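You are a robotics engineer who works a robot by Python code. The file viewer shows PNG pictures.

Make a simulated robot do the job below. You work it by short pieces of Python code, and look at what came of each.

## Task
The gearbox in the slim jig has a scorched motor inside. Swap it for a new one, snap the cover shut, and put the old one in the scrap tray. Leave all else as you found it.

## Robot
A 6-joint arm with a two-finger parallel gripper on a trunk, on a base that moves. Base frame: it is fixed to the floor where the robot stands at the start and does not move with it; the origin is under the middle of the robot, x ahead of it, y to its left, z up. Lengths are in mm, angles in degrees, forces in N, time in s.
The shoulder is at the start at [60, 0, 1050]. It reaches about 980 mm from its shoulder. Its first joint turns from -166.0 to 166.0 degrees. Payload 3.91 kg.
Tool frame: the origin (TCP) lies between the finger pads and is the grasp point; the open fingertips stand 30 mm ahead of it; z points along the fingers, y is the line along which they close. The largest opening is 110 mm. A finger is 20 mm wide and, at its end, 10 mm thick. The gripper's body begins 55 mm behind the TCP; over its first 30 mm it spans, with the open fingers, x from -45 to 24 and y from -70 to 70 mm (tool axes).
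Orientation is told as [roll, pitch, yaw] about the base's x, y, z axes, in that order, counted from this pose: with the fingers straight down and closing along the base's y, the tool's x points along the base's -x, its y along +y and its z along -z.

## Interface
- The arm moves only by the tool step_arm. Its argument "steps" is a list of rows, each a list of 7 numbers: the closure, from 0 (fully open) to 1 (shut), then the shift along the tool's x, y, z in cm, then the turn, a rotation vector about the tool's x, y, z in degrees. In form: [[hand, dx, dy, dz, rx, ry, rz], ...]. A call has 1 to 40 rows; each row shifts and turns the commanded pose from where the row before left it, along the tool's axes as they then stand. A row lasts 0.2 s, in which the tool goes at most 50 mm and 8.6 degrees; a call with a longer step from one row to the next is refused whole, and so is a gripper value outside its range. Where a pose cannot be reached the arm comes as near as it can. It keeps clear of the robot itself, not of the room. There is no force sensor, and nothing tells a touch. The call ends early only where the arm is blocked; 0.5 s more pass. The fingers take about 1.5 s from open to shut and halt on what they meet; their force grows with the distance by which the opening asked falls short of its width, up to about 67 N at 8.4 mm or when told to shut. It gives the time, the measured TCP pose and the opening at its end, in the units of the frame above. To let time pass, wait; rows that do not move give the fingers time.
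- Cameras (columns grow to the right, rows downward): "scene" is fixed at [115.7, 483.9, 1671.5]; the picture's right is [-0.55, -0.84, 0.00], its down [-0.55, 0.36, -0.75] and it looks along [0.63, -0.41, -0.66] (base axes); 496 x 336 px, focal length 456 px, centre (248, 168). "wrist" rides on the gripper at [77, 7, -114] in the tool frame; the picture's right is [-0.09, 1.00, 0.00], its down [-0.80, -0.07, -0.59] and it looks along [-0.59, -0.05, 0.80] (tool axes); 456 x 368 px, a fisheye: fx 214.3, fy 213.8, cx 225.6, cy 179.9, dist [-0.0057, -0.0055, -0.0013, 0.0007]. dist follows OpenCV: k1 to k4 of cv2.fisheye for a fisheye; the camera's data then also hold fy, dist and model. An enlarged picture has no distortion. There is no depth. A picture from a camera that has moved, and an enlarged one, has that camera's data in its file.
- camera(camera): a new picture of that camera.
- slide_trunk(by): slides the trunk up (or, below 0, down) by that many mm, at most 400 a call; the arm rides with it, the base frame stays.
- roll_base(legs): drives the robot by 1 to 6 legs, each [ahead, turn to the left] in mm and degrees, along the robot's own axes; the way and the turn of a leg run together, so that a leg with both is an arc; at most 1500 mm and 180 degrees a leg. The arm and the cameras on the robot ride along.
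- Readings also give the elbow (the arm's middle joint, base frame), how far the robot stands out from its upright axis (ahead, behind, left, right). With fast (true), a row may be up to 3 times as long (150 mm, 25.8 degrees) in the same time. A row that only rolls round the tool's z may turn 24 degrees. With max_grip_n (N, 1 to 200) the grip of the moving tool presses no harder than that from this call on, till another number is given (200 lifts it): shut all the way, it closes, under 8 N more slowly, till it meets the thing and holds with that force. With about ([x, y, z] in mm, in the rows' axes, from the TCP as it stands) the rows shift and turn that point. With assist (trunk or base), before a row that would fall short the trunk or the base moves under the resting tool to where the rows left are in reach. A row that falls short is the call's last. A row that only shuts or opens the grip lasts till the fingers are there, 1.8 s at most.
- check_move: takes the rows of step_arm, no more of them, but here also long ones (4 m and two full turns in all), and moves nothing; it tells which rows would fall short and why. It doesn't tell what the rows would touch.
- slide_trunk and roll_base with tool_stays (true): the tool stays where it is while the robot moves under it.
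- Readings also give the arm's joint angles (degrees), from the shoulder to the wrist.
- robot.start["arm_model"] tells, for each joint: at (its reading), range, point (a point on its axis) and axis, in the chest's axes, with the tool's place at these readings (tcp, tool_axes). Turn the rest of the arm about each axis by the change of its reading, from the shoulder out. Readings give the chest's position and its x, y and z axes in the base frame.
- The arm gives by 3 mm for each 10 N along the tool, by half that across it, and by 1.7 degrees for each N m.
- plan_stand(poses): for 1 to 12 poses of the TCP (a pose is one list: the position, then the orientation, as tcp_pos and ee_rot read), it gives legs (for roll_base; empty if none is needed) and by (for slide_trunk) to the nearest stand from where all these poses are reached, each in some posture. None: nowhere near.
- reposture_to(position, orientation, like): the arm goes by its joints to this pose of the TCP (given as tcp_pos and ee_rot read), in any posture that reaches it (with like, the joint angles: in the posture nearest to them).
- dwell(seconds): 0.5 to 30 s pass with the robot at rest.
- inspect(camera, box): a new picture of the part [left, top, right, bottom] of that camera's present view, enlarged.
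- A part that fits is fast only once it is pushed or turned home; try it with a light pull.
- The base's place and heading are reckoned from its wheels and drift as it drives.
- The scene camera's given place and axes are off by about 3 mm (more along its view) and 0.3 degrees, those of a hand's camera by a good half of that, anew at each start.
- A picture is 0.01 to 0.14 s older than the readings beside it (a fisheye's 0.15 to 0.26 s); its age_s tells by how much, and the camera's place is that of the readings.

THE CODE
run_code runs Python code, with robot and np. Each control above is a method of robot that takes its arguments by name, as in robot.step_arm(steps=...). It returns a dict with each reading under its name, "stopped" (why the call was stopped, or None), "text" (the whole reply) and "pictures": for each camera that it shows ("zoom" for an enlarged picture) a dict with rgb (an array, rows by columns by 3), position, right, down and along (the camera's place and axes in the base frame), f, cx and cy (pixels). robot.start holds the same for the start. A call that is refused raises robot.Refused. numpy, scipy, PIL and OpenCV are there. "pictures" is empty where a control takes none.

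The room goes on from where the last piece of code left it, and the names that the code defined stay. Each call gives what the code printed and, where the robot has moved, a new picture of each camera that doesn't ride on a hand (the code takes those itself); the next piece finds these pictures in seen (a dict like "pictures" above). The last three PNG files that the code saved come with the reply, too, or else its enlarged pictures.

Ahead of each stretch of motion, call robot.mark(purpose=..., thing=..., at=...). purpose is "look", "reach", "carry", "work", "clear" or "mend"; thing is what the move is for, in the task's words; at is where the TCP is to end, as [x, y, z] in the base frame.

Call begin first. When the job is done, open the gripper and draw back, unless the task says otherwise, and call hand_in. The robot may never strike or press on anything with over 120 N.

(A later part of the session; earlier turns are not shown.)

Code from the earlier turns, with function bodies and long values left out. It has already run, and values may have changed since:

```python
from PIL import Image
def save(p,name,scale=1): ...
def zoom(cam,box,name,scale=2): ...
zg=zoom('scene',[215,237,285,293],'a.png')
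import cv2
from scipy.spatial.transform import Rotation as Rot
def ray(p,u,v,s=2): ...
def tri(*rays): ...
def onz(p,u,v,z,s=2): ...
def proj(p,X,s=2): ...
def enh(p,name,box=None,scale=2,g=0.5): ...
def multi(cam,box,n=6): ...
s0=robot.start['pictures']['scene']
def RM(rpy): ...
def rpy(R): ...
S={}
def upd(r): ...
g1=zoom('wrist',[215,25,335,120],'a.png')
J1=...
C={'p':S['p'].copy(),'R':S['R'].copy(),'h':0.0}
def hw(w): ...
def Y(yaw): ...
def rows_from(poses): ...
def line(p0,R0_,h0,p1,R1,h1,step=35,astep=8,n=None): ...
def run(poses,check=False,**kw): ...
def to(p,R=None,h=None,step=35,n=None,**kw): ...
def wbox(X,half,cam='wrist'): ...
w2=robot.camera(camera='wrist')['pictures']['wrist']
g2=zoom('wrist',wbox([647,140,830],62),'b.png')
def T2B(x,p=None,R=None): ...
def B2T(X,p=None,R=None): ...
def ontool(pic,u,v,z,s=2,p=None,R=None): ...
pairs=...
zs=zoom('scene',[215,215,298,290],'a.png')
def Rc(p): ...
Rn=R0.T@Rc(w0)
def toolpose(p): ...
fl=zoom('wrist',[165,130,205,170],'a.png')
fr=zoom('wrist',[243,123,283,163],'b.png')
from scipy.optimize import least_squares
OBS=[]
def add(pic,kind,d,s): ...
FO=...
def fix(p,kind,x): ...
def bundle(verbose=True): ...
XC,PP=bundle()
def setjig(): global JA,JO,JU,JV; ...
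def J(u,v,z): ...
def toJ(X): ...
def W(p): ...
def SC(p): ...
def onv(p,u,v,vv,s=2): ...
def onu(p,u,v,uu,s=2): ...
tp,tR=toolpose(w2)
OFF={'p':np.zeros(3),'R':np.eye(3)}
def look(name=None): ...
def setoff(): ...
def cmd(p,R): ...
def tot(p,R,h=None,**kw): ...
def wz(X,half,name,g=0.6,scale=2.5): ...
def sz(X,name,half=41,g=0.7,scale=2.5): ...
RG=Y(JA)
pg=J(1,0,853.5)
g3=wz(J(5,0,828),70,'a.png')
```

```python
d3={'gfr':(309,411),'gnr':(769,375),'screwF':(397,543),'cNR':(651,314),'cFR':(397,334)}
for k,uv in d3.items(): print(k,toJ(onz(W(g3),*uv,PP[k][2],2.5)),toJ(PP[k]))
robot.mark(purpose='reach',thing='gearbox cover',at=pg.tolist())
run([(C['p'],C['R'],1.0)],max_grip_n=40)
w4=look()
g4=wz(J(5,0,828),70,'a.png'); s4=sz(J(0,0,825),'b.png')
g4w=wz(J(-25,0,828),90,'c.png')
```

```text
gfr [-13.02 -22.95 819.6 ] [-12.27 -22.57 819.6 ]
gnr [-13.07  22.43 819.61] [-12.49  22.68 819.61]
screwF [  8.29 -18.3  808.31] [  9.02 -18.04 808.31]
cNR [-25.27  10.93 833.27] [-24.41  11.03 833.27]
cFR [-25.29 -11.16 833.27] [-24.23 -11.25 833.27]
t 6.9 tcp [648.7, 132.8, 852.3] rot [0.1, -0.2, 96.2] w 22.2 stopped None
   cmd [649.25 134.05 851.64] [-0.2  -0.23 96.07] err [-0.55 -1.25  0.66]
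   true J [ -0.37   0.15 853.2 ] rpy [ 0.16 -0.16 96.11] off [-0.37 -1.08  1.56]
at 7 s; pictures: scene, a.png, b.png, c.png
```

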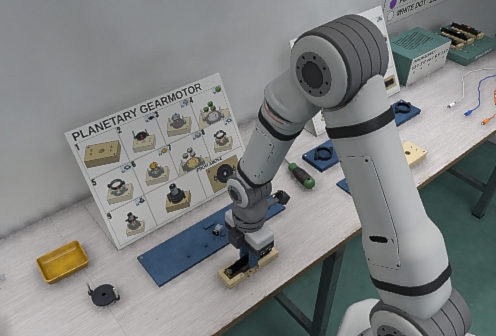

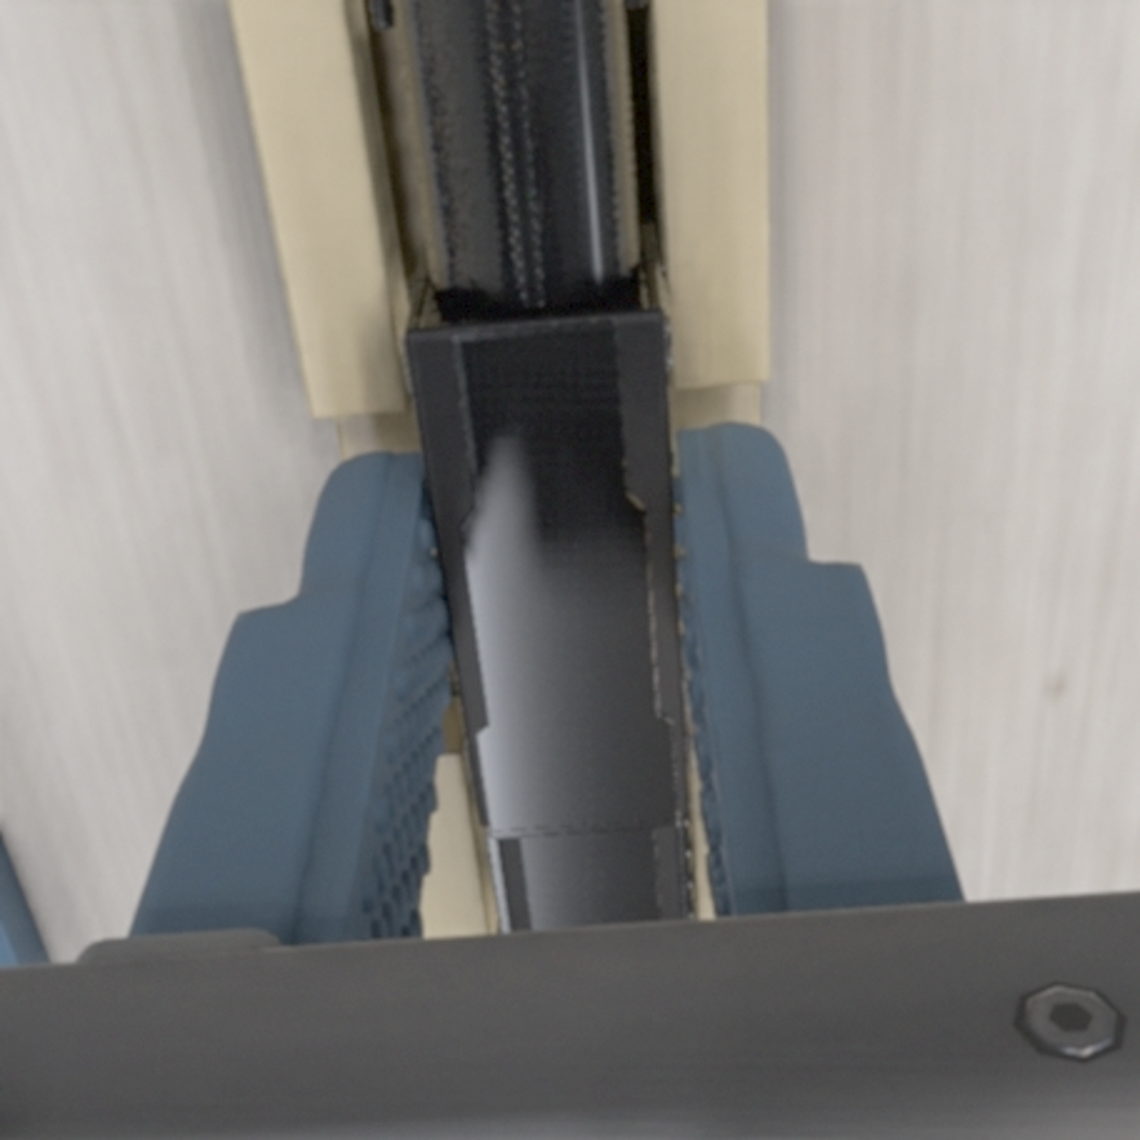

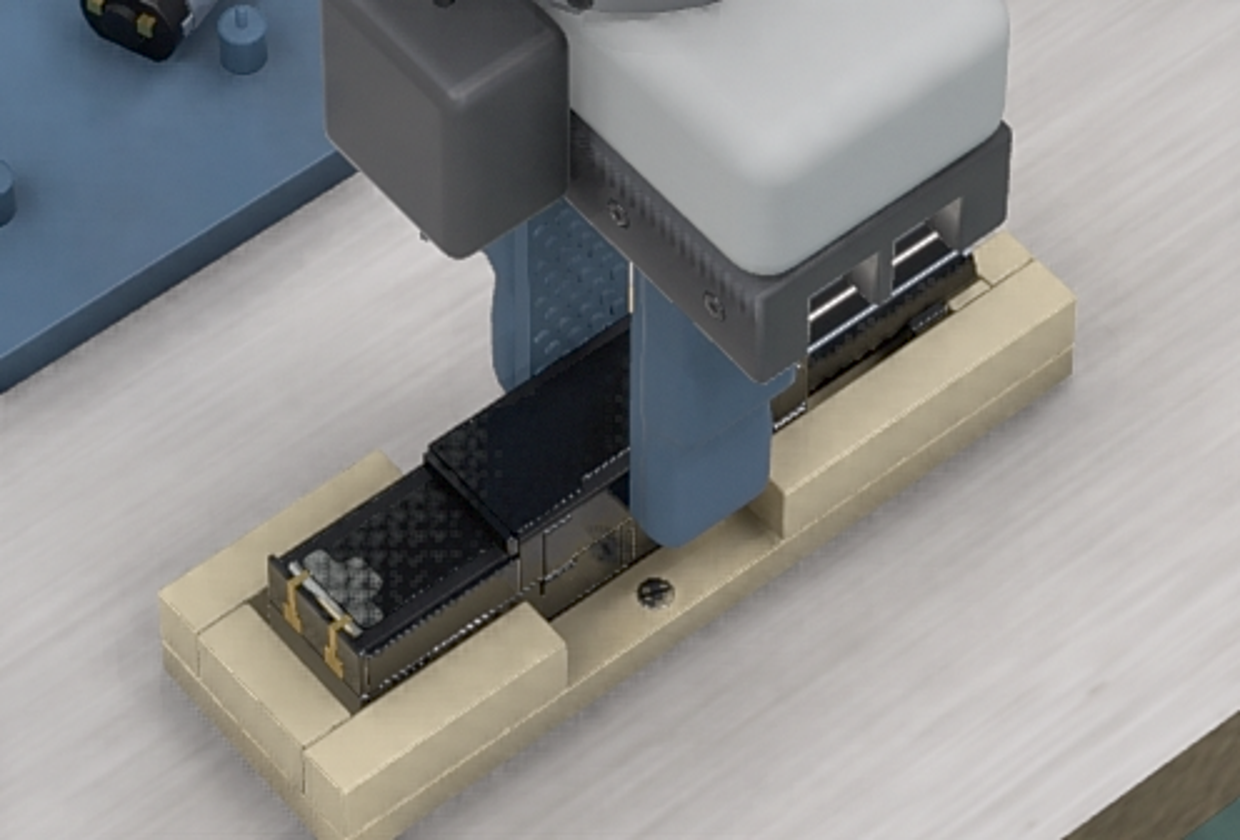

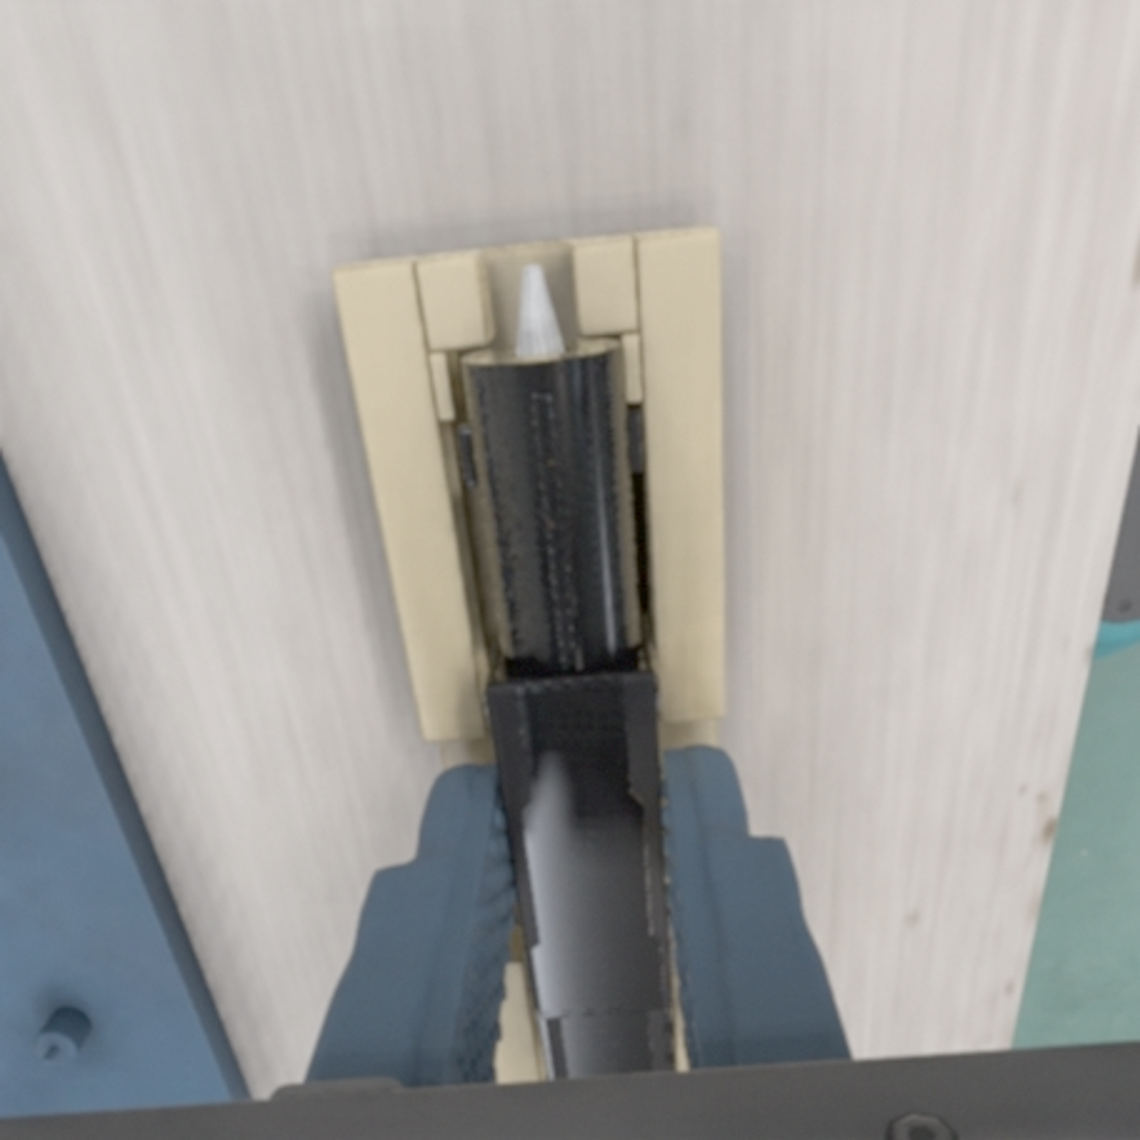

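```python
CG={'p':C['p'].copy(),'R':C['R'].copy(),'tp':S['tp'].copy(),'tR':S['tR'].copy()}
robot.mark(purpose='work',thing='gearbox cover',at=(C['p']+[0,0,10]).tolist())
to(C['p']+[0,0,10],step=2.5)
w5=look()
s5=sz(J(0,0,825),'b.png')
g5w=wz(J(-25,0,828),90,'c.png')
```

```text
t 8.1 tcp [649.6, 133.2, 863.0] rot [0.1, -0.2, 96.2] w 22.1 stopped None
   cmd [649.25 134.05 861.64] [-0.2  -0.23 96.07] err [ 0.35 -0.85  1.36]
   true J [ -0.51  -0.68 863.85] rpy [ 0.02 -0.12 96.06] off [ 0.47 -1.14  2.22]
at 8 s; pictures: scene, b.png, c.png
```

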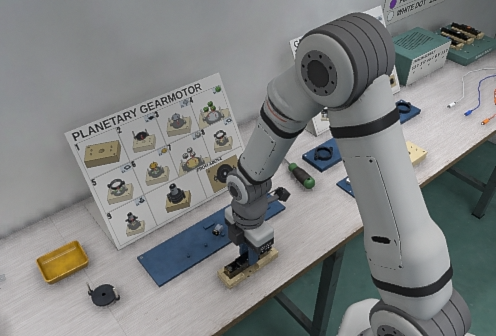

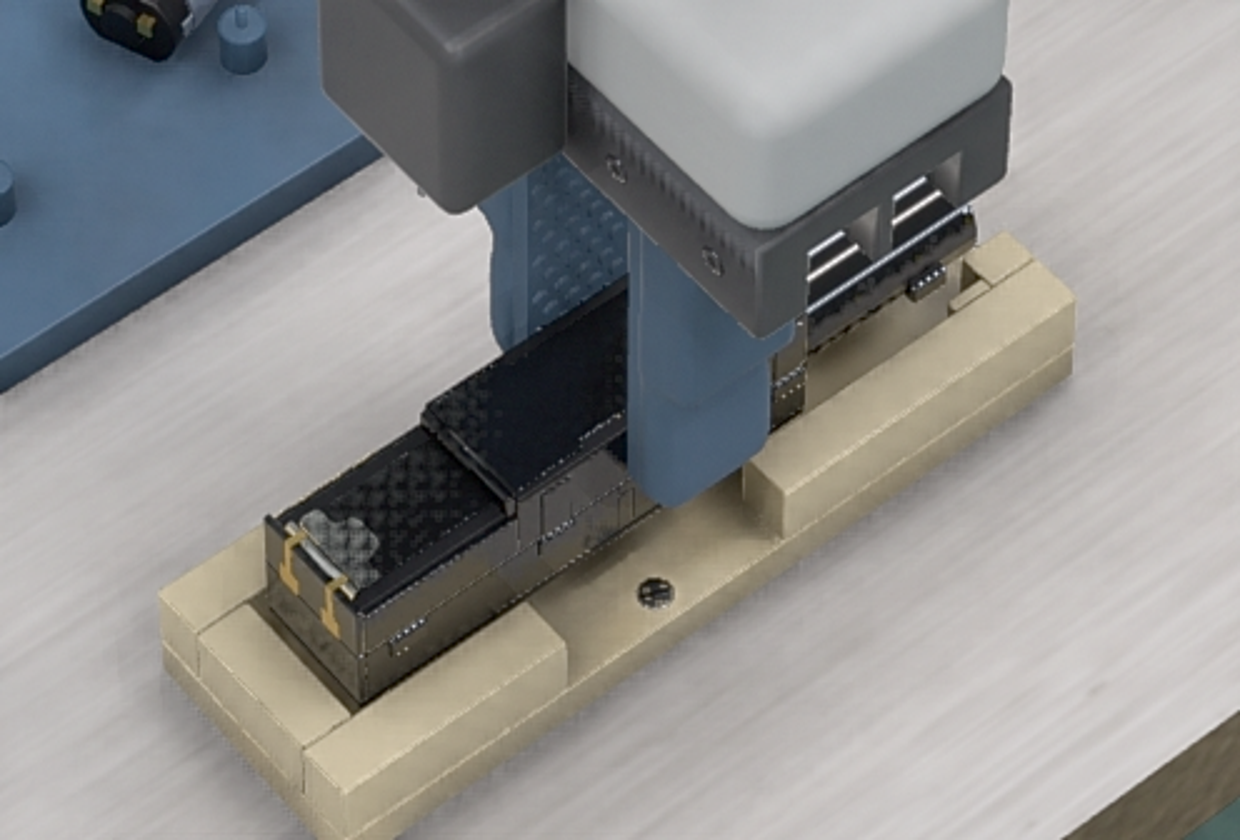

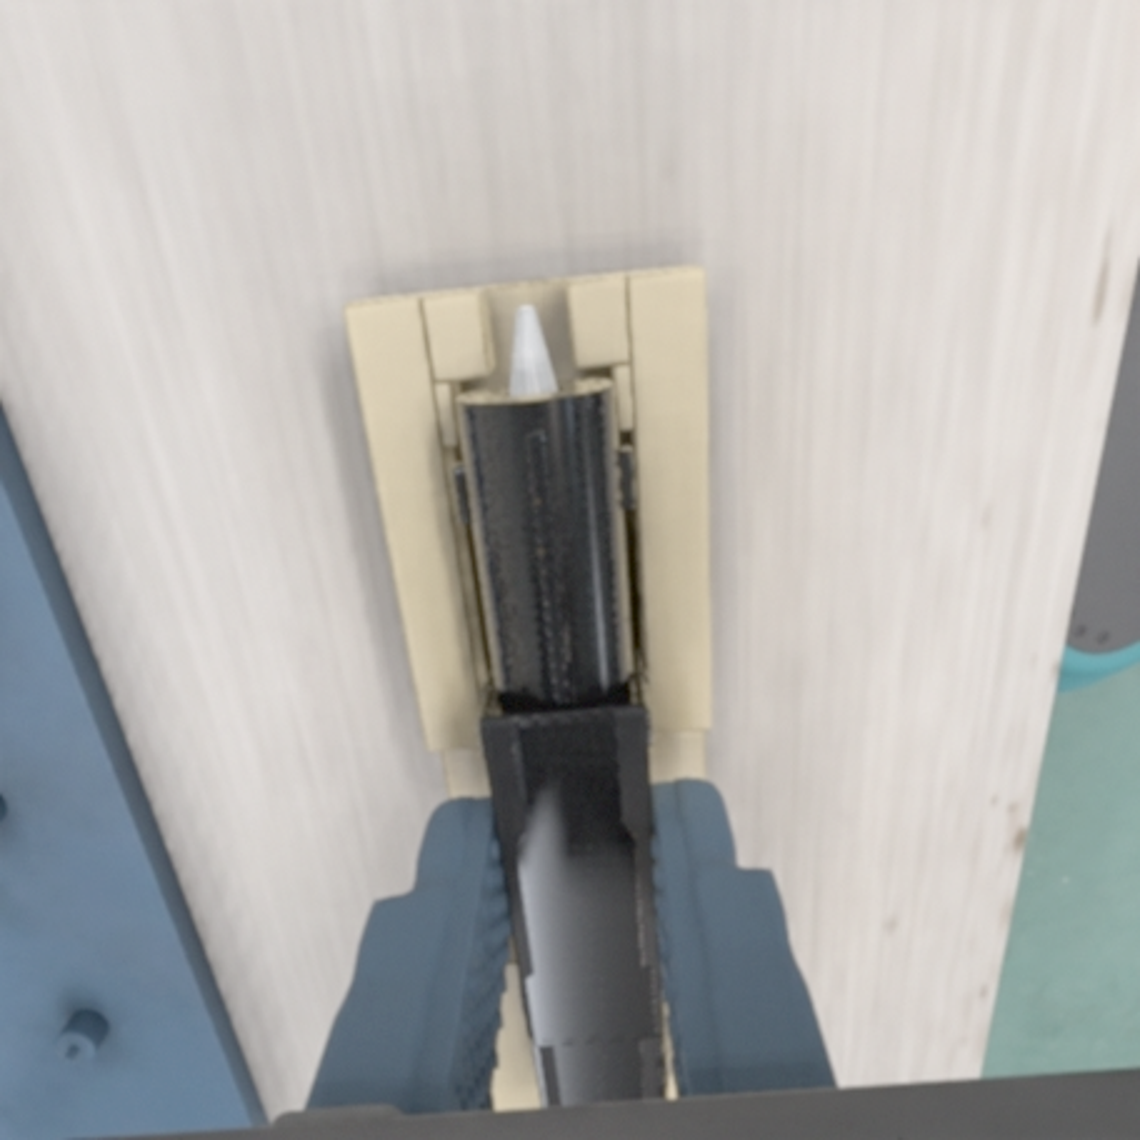

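```python
def crop(p,name,box,s_in,scale,g=0.45):
    a=(((p['rgb'].astype(float)/255)**g)*255).astype(np.uint8)
    im=Image.fromarray(a).crop([int(b/s_in) for b in box]); im.resize((im.width*scale,im.height*scale),Image.BICUBIC).save(name)
crop(s5,'a.png',[240,380,700,720],2.5,7)
crop(s5,'b.png',[680,170,1040,480],2.5,8)
zr=robot.inspect(camera='scene',box=[435,5,496,55])['pictures']['zoom']; enh(zr,'c.png',None,2.5,0.5)
for n,uv in [('near wall inner',(650,409)),('far wall inner',(411,436)),('near inner L',(672,753)),('far inner L',(463,772)),('end',(690,1016)),('end',(503,1032))]: print(n,toJ(onz(W(g2),*uv,819.6,2.5)))
for n,uv in [('blk',(447,352)),('blk',(454,420)),('blk',(622,336)),('blk',(627,403)),('endwall',(490,345)),('endwall',(580,336))]: print(n,toJ(onz(W(g4w),*uv,819.6,2.5)))
```

```text
near wall inner [-12.4   13.18 819.6 ]
far wall inner [-11.9  -13.58 819.6 ]
near inner L [ 30.04  13.11 819.6 ]
far inner L [ 30.28 -13.26 819.6 ]
end [ 70.84  13.21 819.6 ]
end [ 71.19 -12.98 819.6 ]
blk [-62.46 -11.4  819.6 ]
blk [-55.1  -11.76 819.6 ]
blk [-62.38   9.92 819.6 ]
blk [-55.2   10.06 819.6 ]
endwall [-62.76  -6.08 819.6 ]
endwall [-62.79   4.87 819.6 ]
at 8 s; pictures: a.png, b.png, c.png
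```

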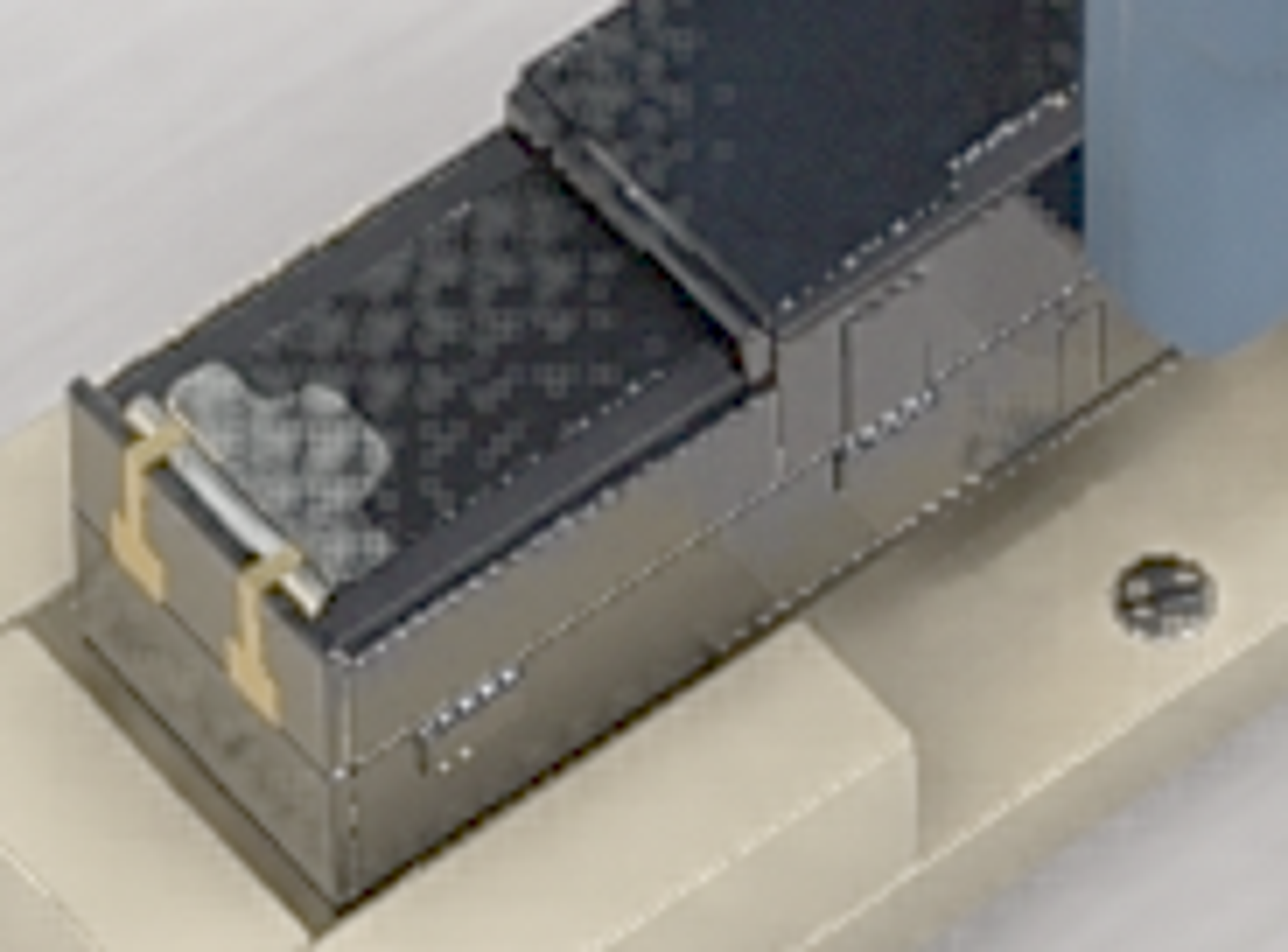

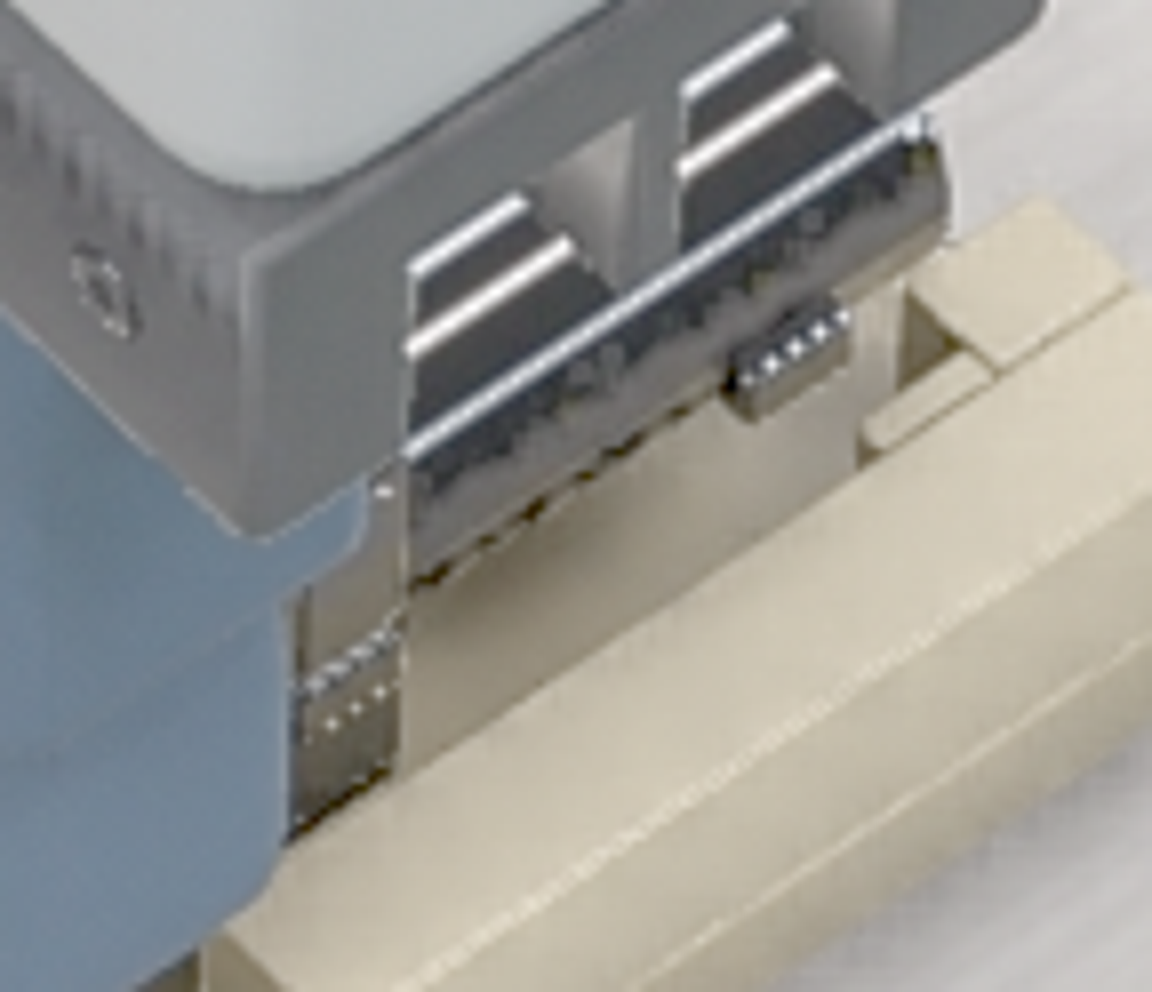

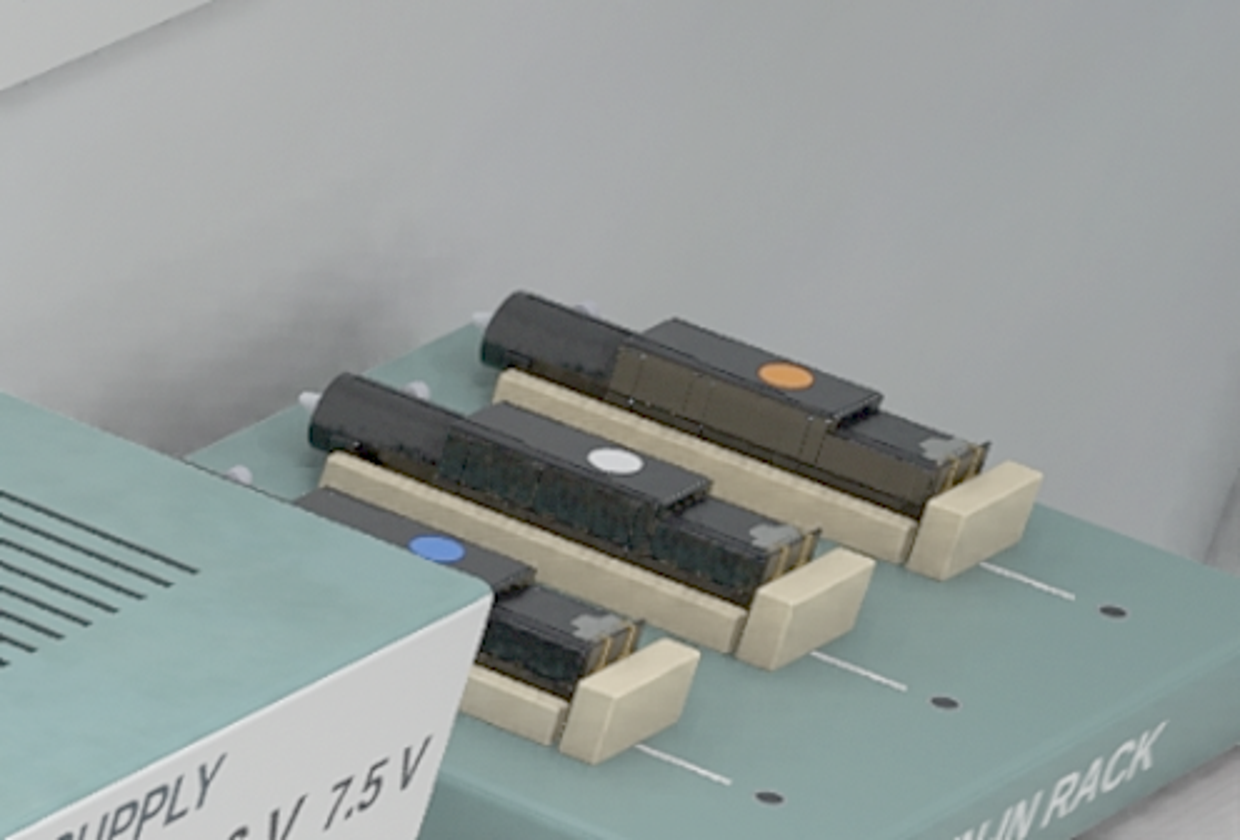

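```python
p0=CG['p'].copy(); R=C['R']
robot.mark(purpose='mend',thing='gearbox cover',at=(p0+[0,0,4.5]).tolist())
ps=line(C['p'],R,1,p0-[0,0,0.3],R,1.0,step=3.5)
ps+=[(p0-[0,0,0.3],R,1.0),(p0-[0,0,0.3],R,hw(30))]
ps+=line(p0,R,0,p0+[0,0,4.5],R,hw(30),n=2)
run(ps)
w6=look(); s6=sz(J(0,0,825),'a.png'); g6=wz(J(-25,0,828),90,'b.png')
```

```text
t 10.3 tcp [648.1, 133.3, 857.5] rot [0.1, -0.2, 96.2] w 30.3 stopped None
   cmd [649.25 134.05 856.14] [-0.2  -0.23 96.07] err [-1.15 -0.75  1.36]
   true J [  0.25   0.03 858.64] rpy [ 0.15 -0.12 96.08] off [-0.32 -0.46  2.51]
at 10 s; pictures: scene, a.png, b.png
```

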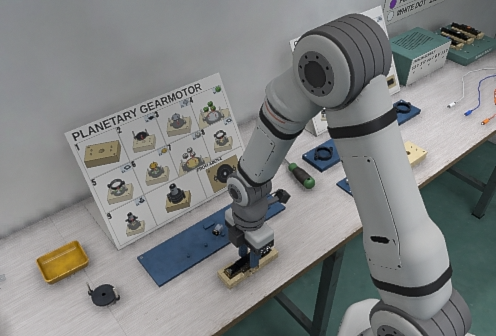

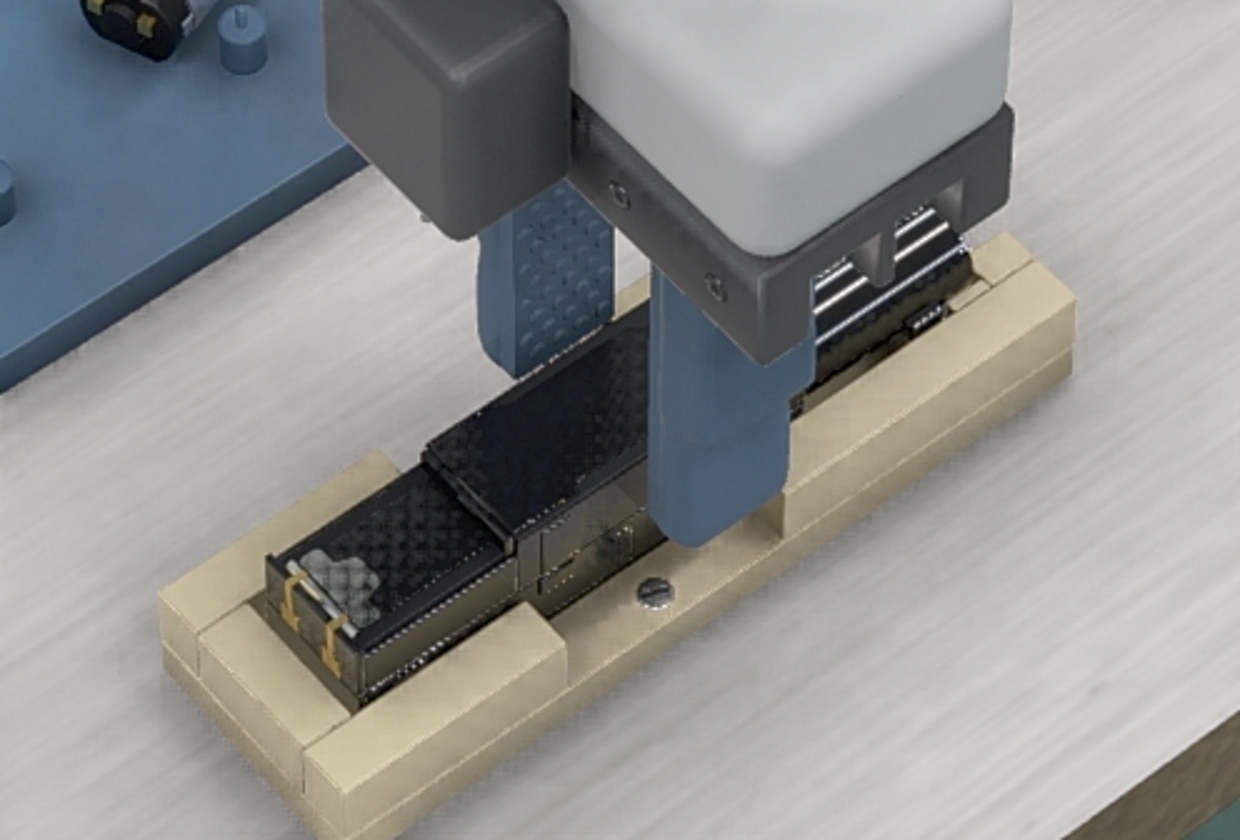

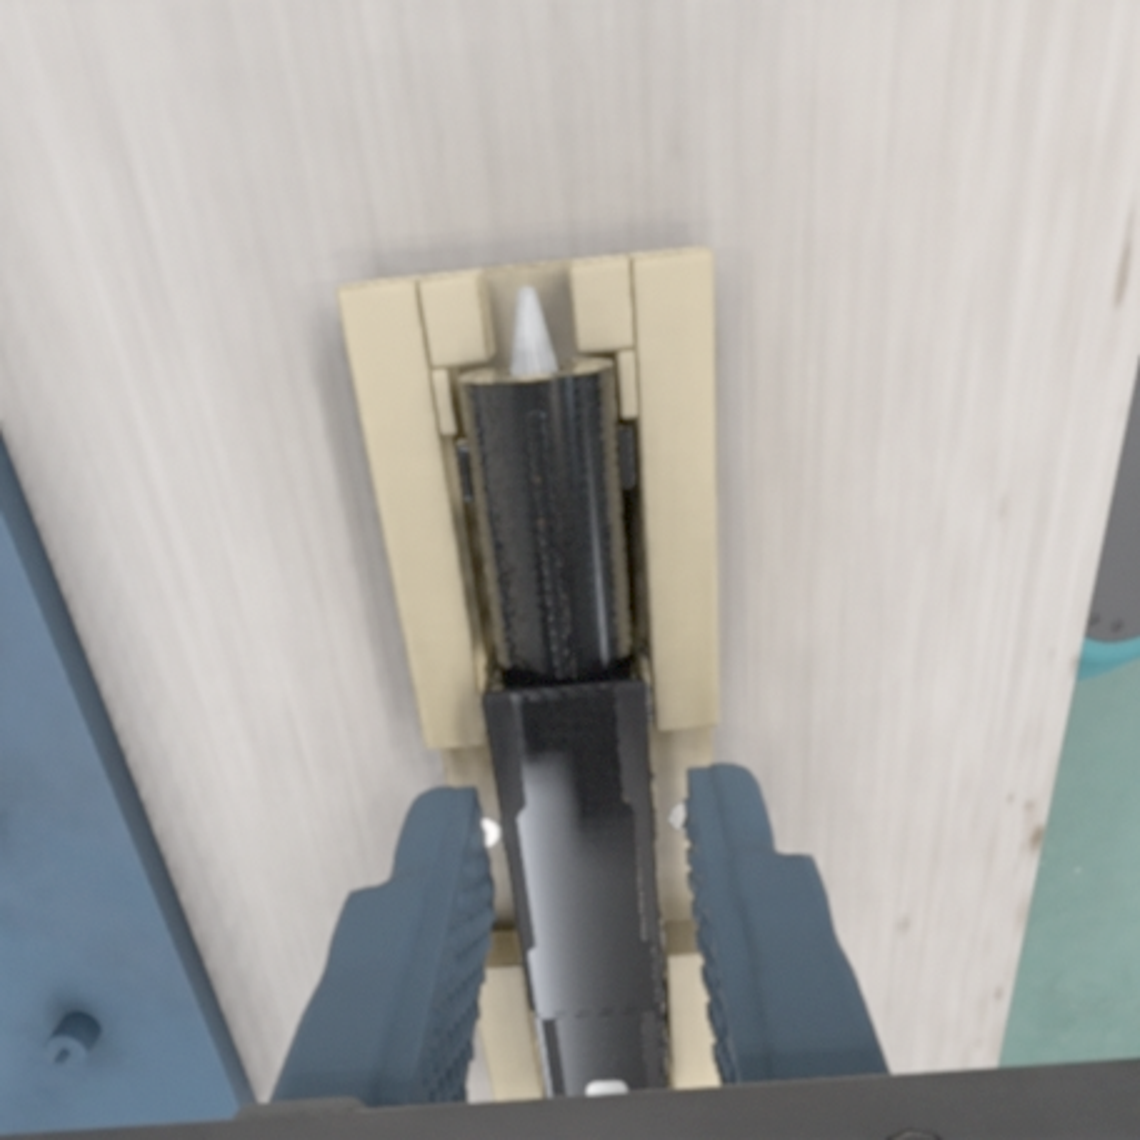

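```python
CG={'p':C['p'].copy(),'R':C['R'].copy()}
robot.mark(purpose='work',thing='gearbox cover',at=(C['p']+[0,0,5]).tolist())
run([(C['p'],C['R'],1.0)]+line(C['p'],C['R'],1,C['p']+[0,0,5],C['R'],1.0,n=2),max_grip_n=65)
w7=look(); s7=sz(J(0,0,825),'a.png'); g7=wz(J(-25,0,828),90,'b.png')
```

```text
t 11.7 tcp [649.1, 133.7, 862.4] rot [0.1, -0.2, 96.2] w 22.2 stopped None
   cmd [649.25 134.05 861.14] [-0.2  -0.23 96.07] err [-0.15 -0.35  1.26]
   true J [  0.37   0.65 862.22] rpy [ 0.26 -0.11 96.02] off [-0.94 -0.4   1.08]
at 12 s; pictures: scene, a.png, b.png
```

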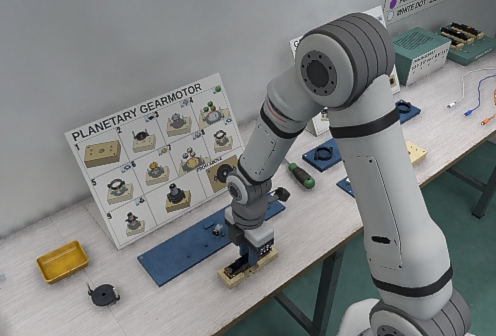

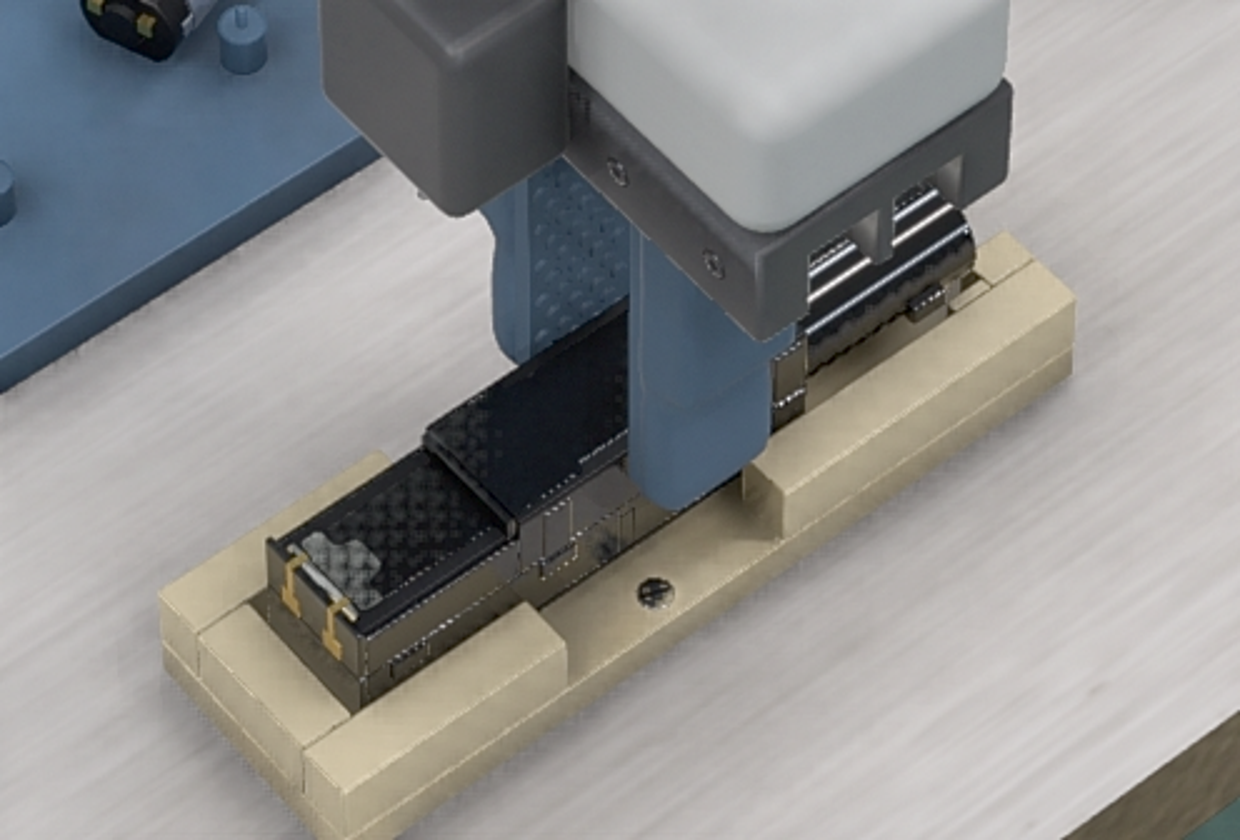

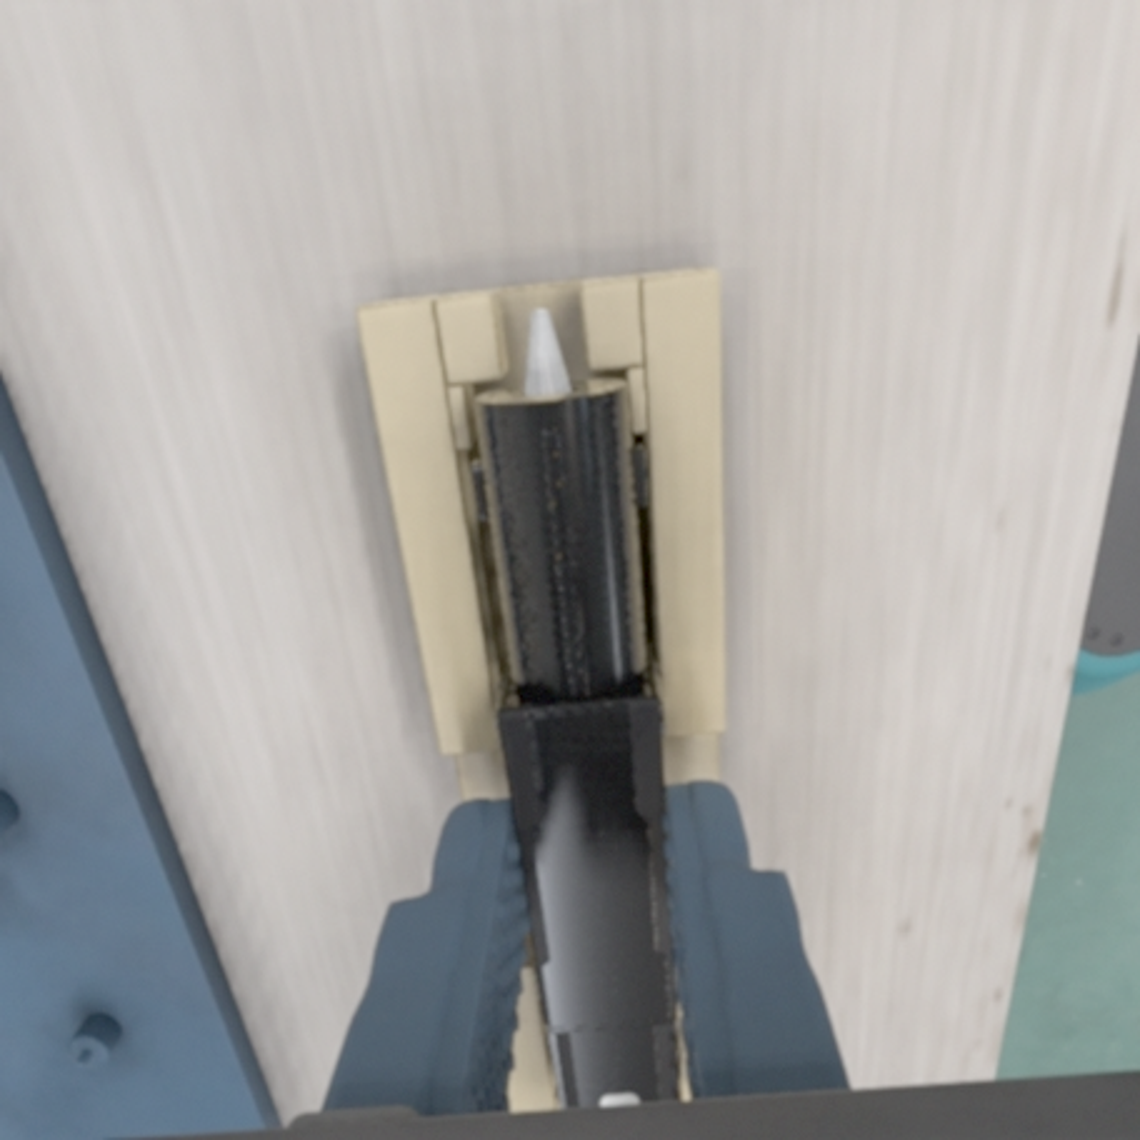

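```python
p0=CG['p'].copy(); R=C['R']
pw=p0-JV*6.0-[0,0,0.3]
robot.mark(purpose='work',thing='gearbox cover',at=(pw+[0,0,3.3]).tolist())
ps=line(C['p'],R,1,p0-[0,0,0.3],R,1.0,n=2)+line(p0-[0,0,0.3],R,1,pw,R,1.0,n=3)+[(pw,R,1.0)]+line(pw,R,1,pw+[0,0,3.3],R,1.0,n=3)
run(ps)
w8=look(); s8=sz(J(0,0,825),'a.png'); g8=wz(J(-25,0,828),90,'b.png')
```

```text
t 13.7 tcp [652.0, 132.3, 859.1] rot [0.9, -0.3, 96.0] w 22.2 stopped None
   cmd [655.22 134.65 859.14] [-0.2  -0.23 96.07] err [-3.22 -2.35 -0.04]
   true J [  0.71  -3.07 859.16] rpy [ 0.92 -0.19 96.1 ] off [-3.24 -0.3   0.02]
at 14 s; pictures: scene, a.png, b.png
```

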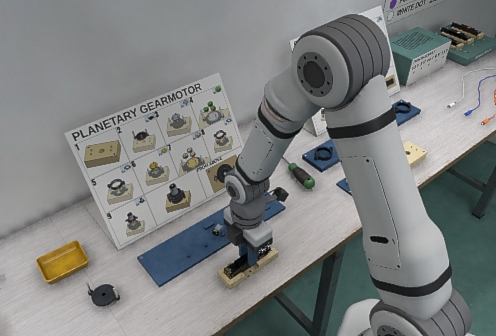

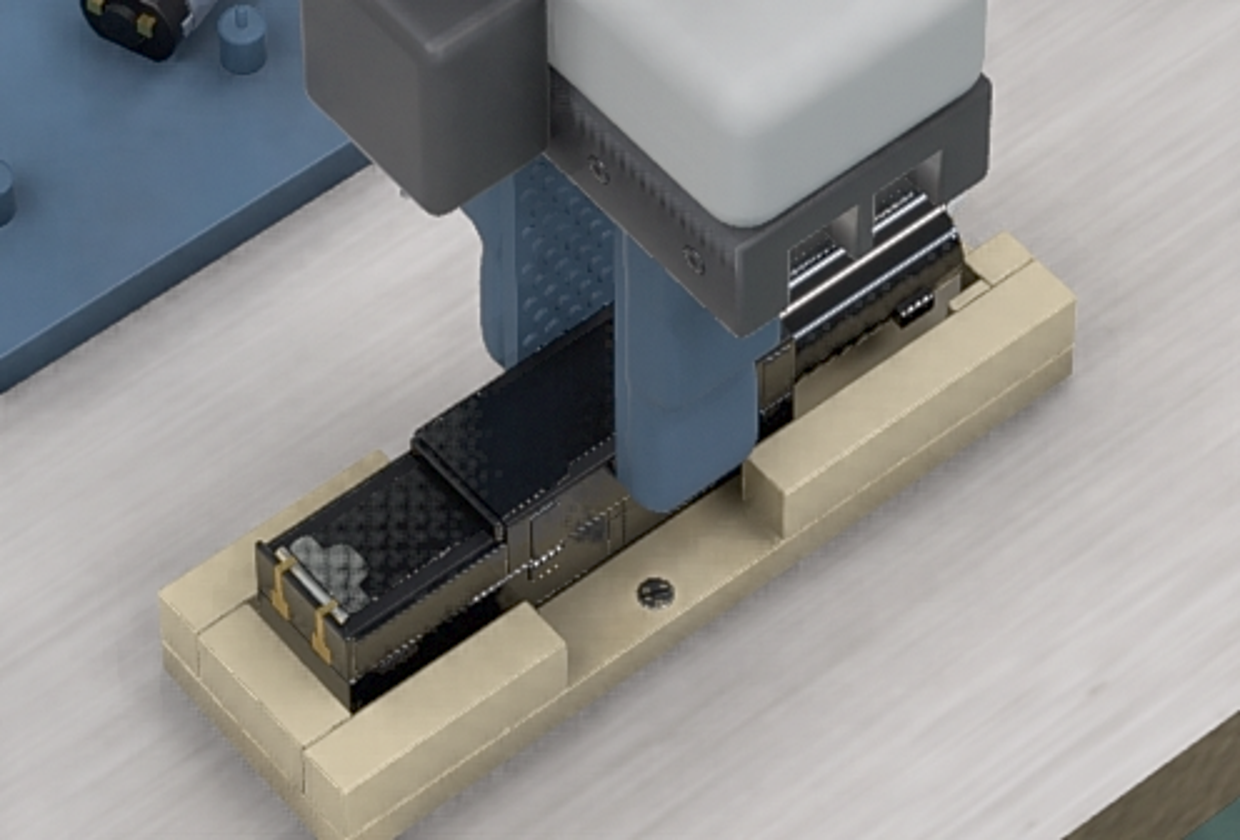

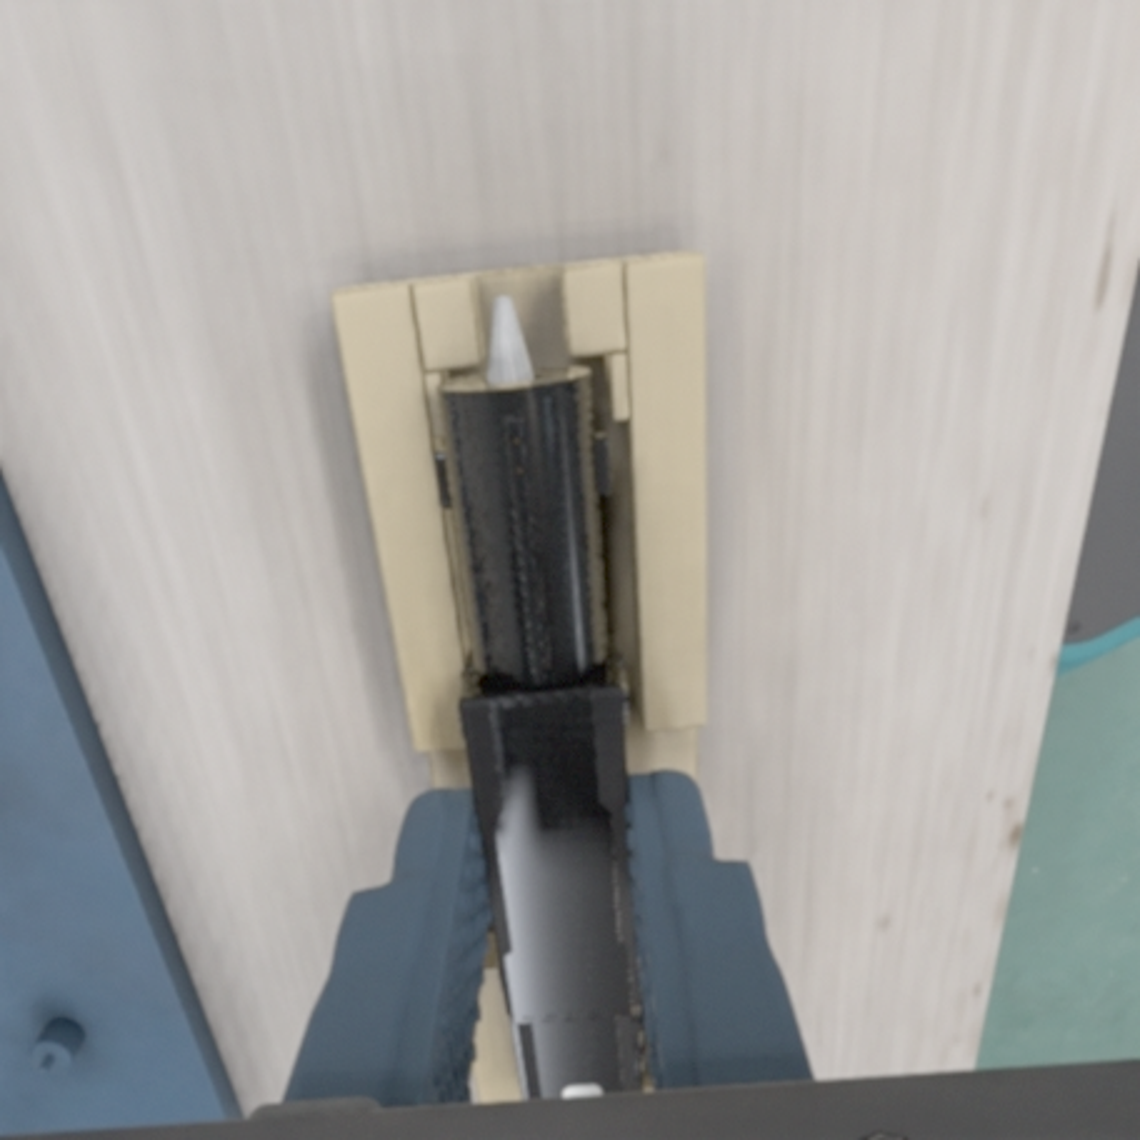

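```python
def gray(p,g=0.5): return ((p['rgb'].astype(np.float32)/255)**g).mean(2)
def shift(pa,pb,box,s=2.5,m=16):
    x0,y0,x1,y1=[int(b/s) for b in box]; A=gray(pa); B=gray(pb)
    up=4; A=cv2.resize(A,None,fx=up,fy=up,interpolation=cv2.INTER_CUBIC); B=cv2.resize(B,None,fx=up,fy=up,interpolation=cv2.INTER_CUBIC)
    X0,Y0=max(0,(x0-m)*up),max(0,(y0-m)*up)
    r=cv2.matchTemplate(B[Y0:(y1+m)*up,X0:(x1+m)*up],A[y0*up:y1*up,x0*up:x1*up],cv2.TM_CCOEFF_NORMED)
    _,mx,_,(i,j)=cv2.minMaxLoc(r); return np.array([X0+i-x0*up,Y0+j-y0*up])/up,round(mx,2)
def vz(pa,pb,box,X,m=16):
    d,q=shift(pa,pb,box,m=m); p=SC(pa)
    Jm=np.column_stack([proj(p,X+JV,1)-proj(p,X,1),proj(p,X+[0,0,1],1)-proj(p,X,1)])
    return np.linalg.solve(Jm,d),q
def report(s):
    print('plate',*vz(s6,s,[280,545,385,630],J(57,0,830)),'| step',*vz(s6,s,[415,440,470,490],J(31,-10,833)),'| hand',*vz(s6,s,[600,175,790,330],J(24,40,915)),'| finger(s7)',*vz(s7,s,[625,440,740,515],J(0,18,830)))
for s in (s7,s8): report(s)
crop(s8,'a.png',[240,380,700,720],2.5,7)
```

```text
plate [0.39 4.74] 0.9 | step [0.14 4.12] 0.9 | hand [-0.3   4.92] 0.76 | finger(s7) [0. 0.] 1.0
plate [-2.4   0.78] 0.83 | step [-2.59  0.36] 0.89 | hand [-4.77  1.44] 0.74 | finger(s7) [-2.18 -2.75] 0.89
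at 14 s; pictures: a.png
```

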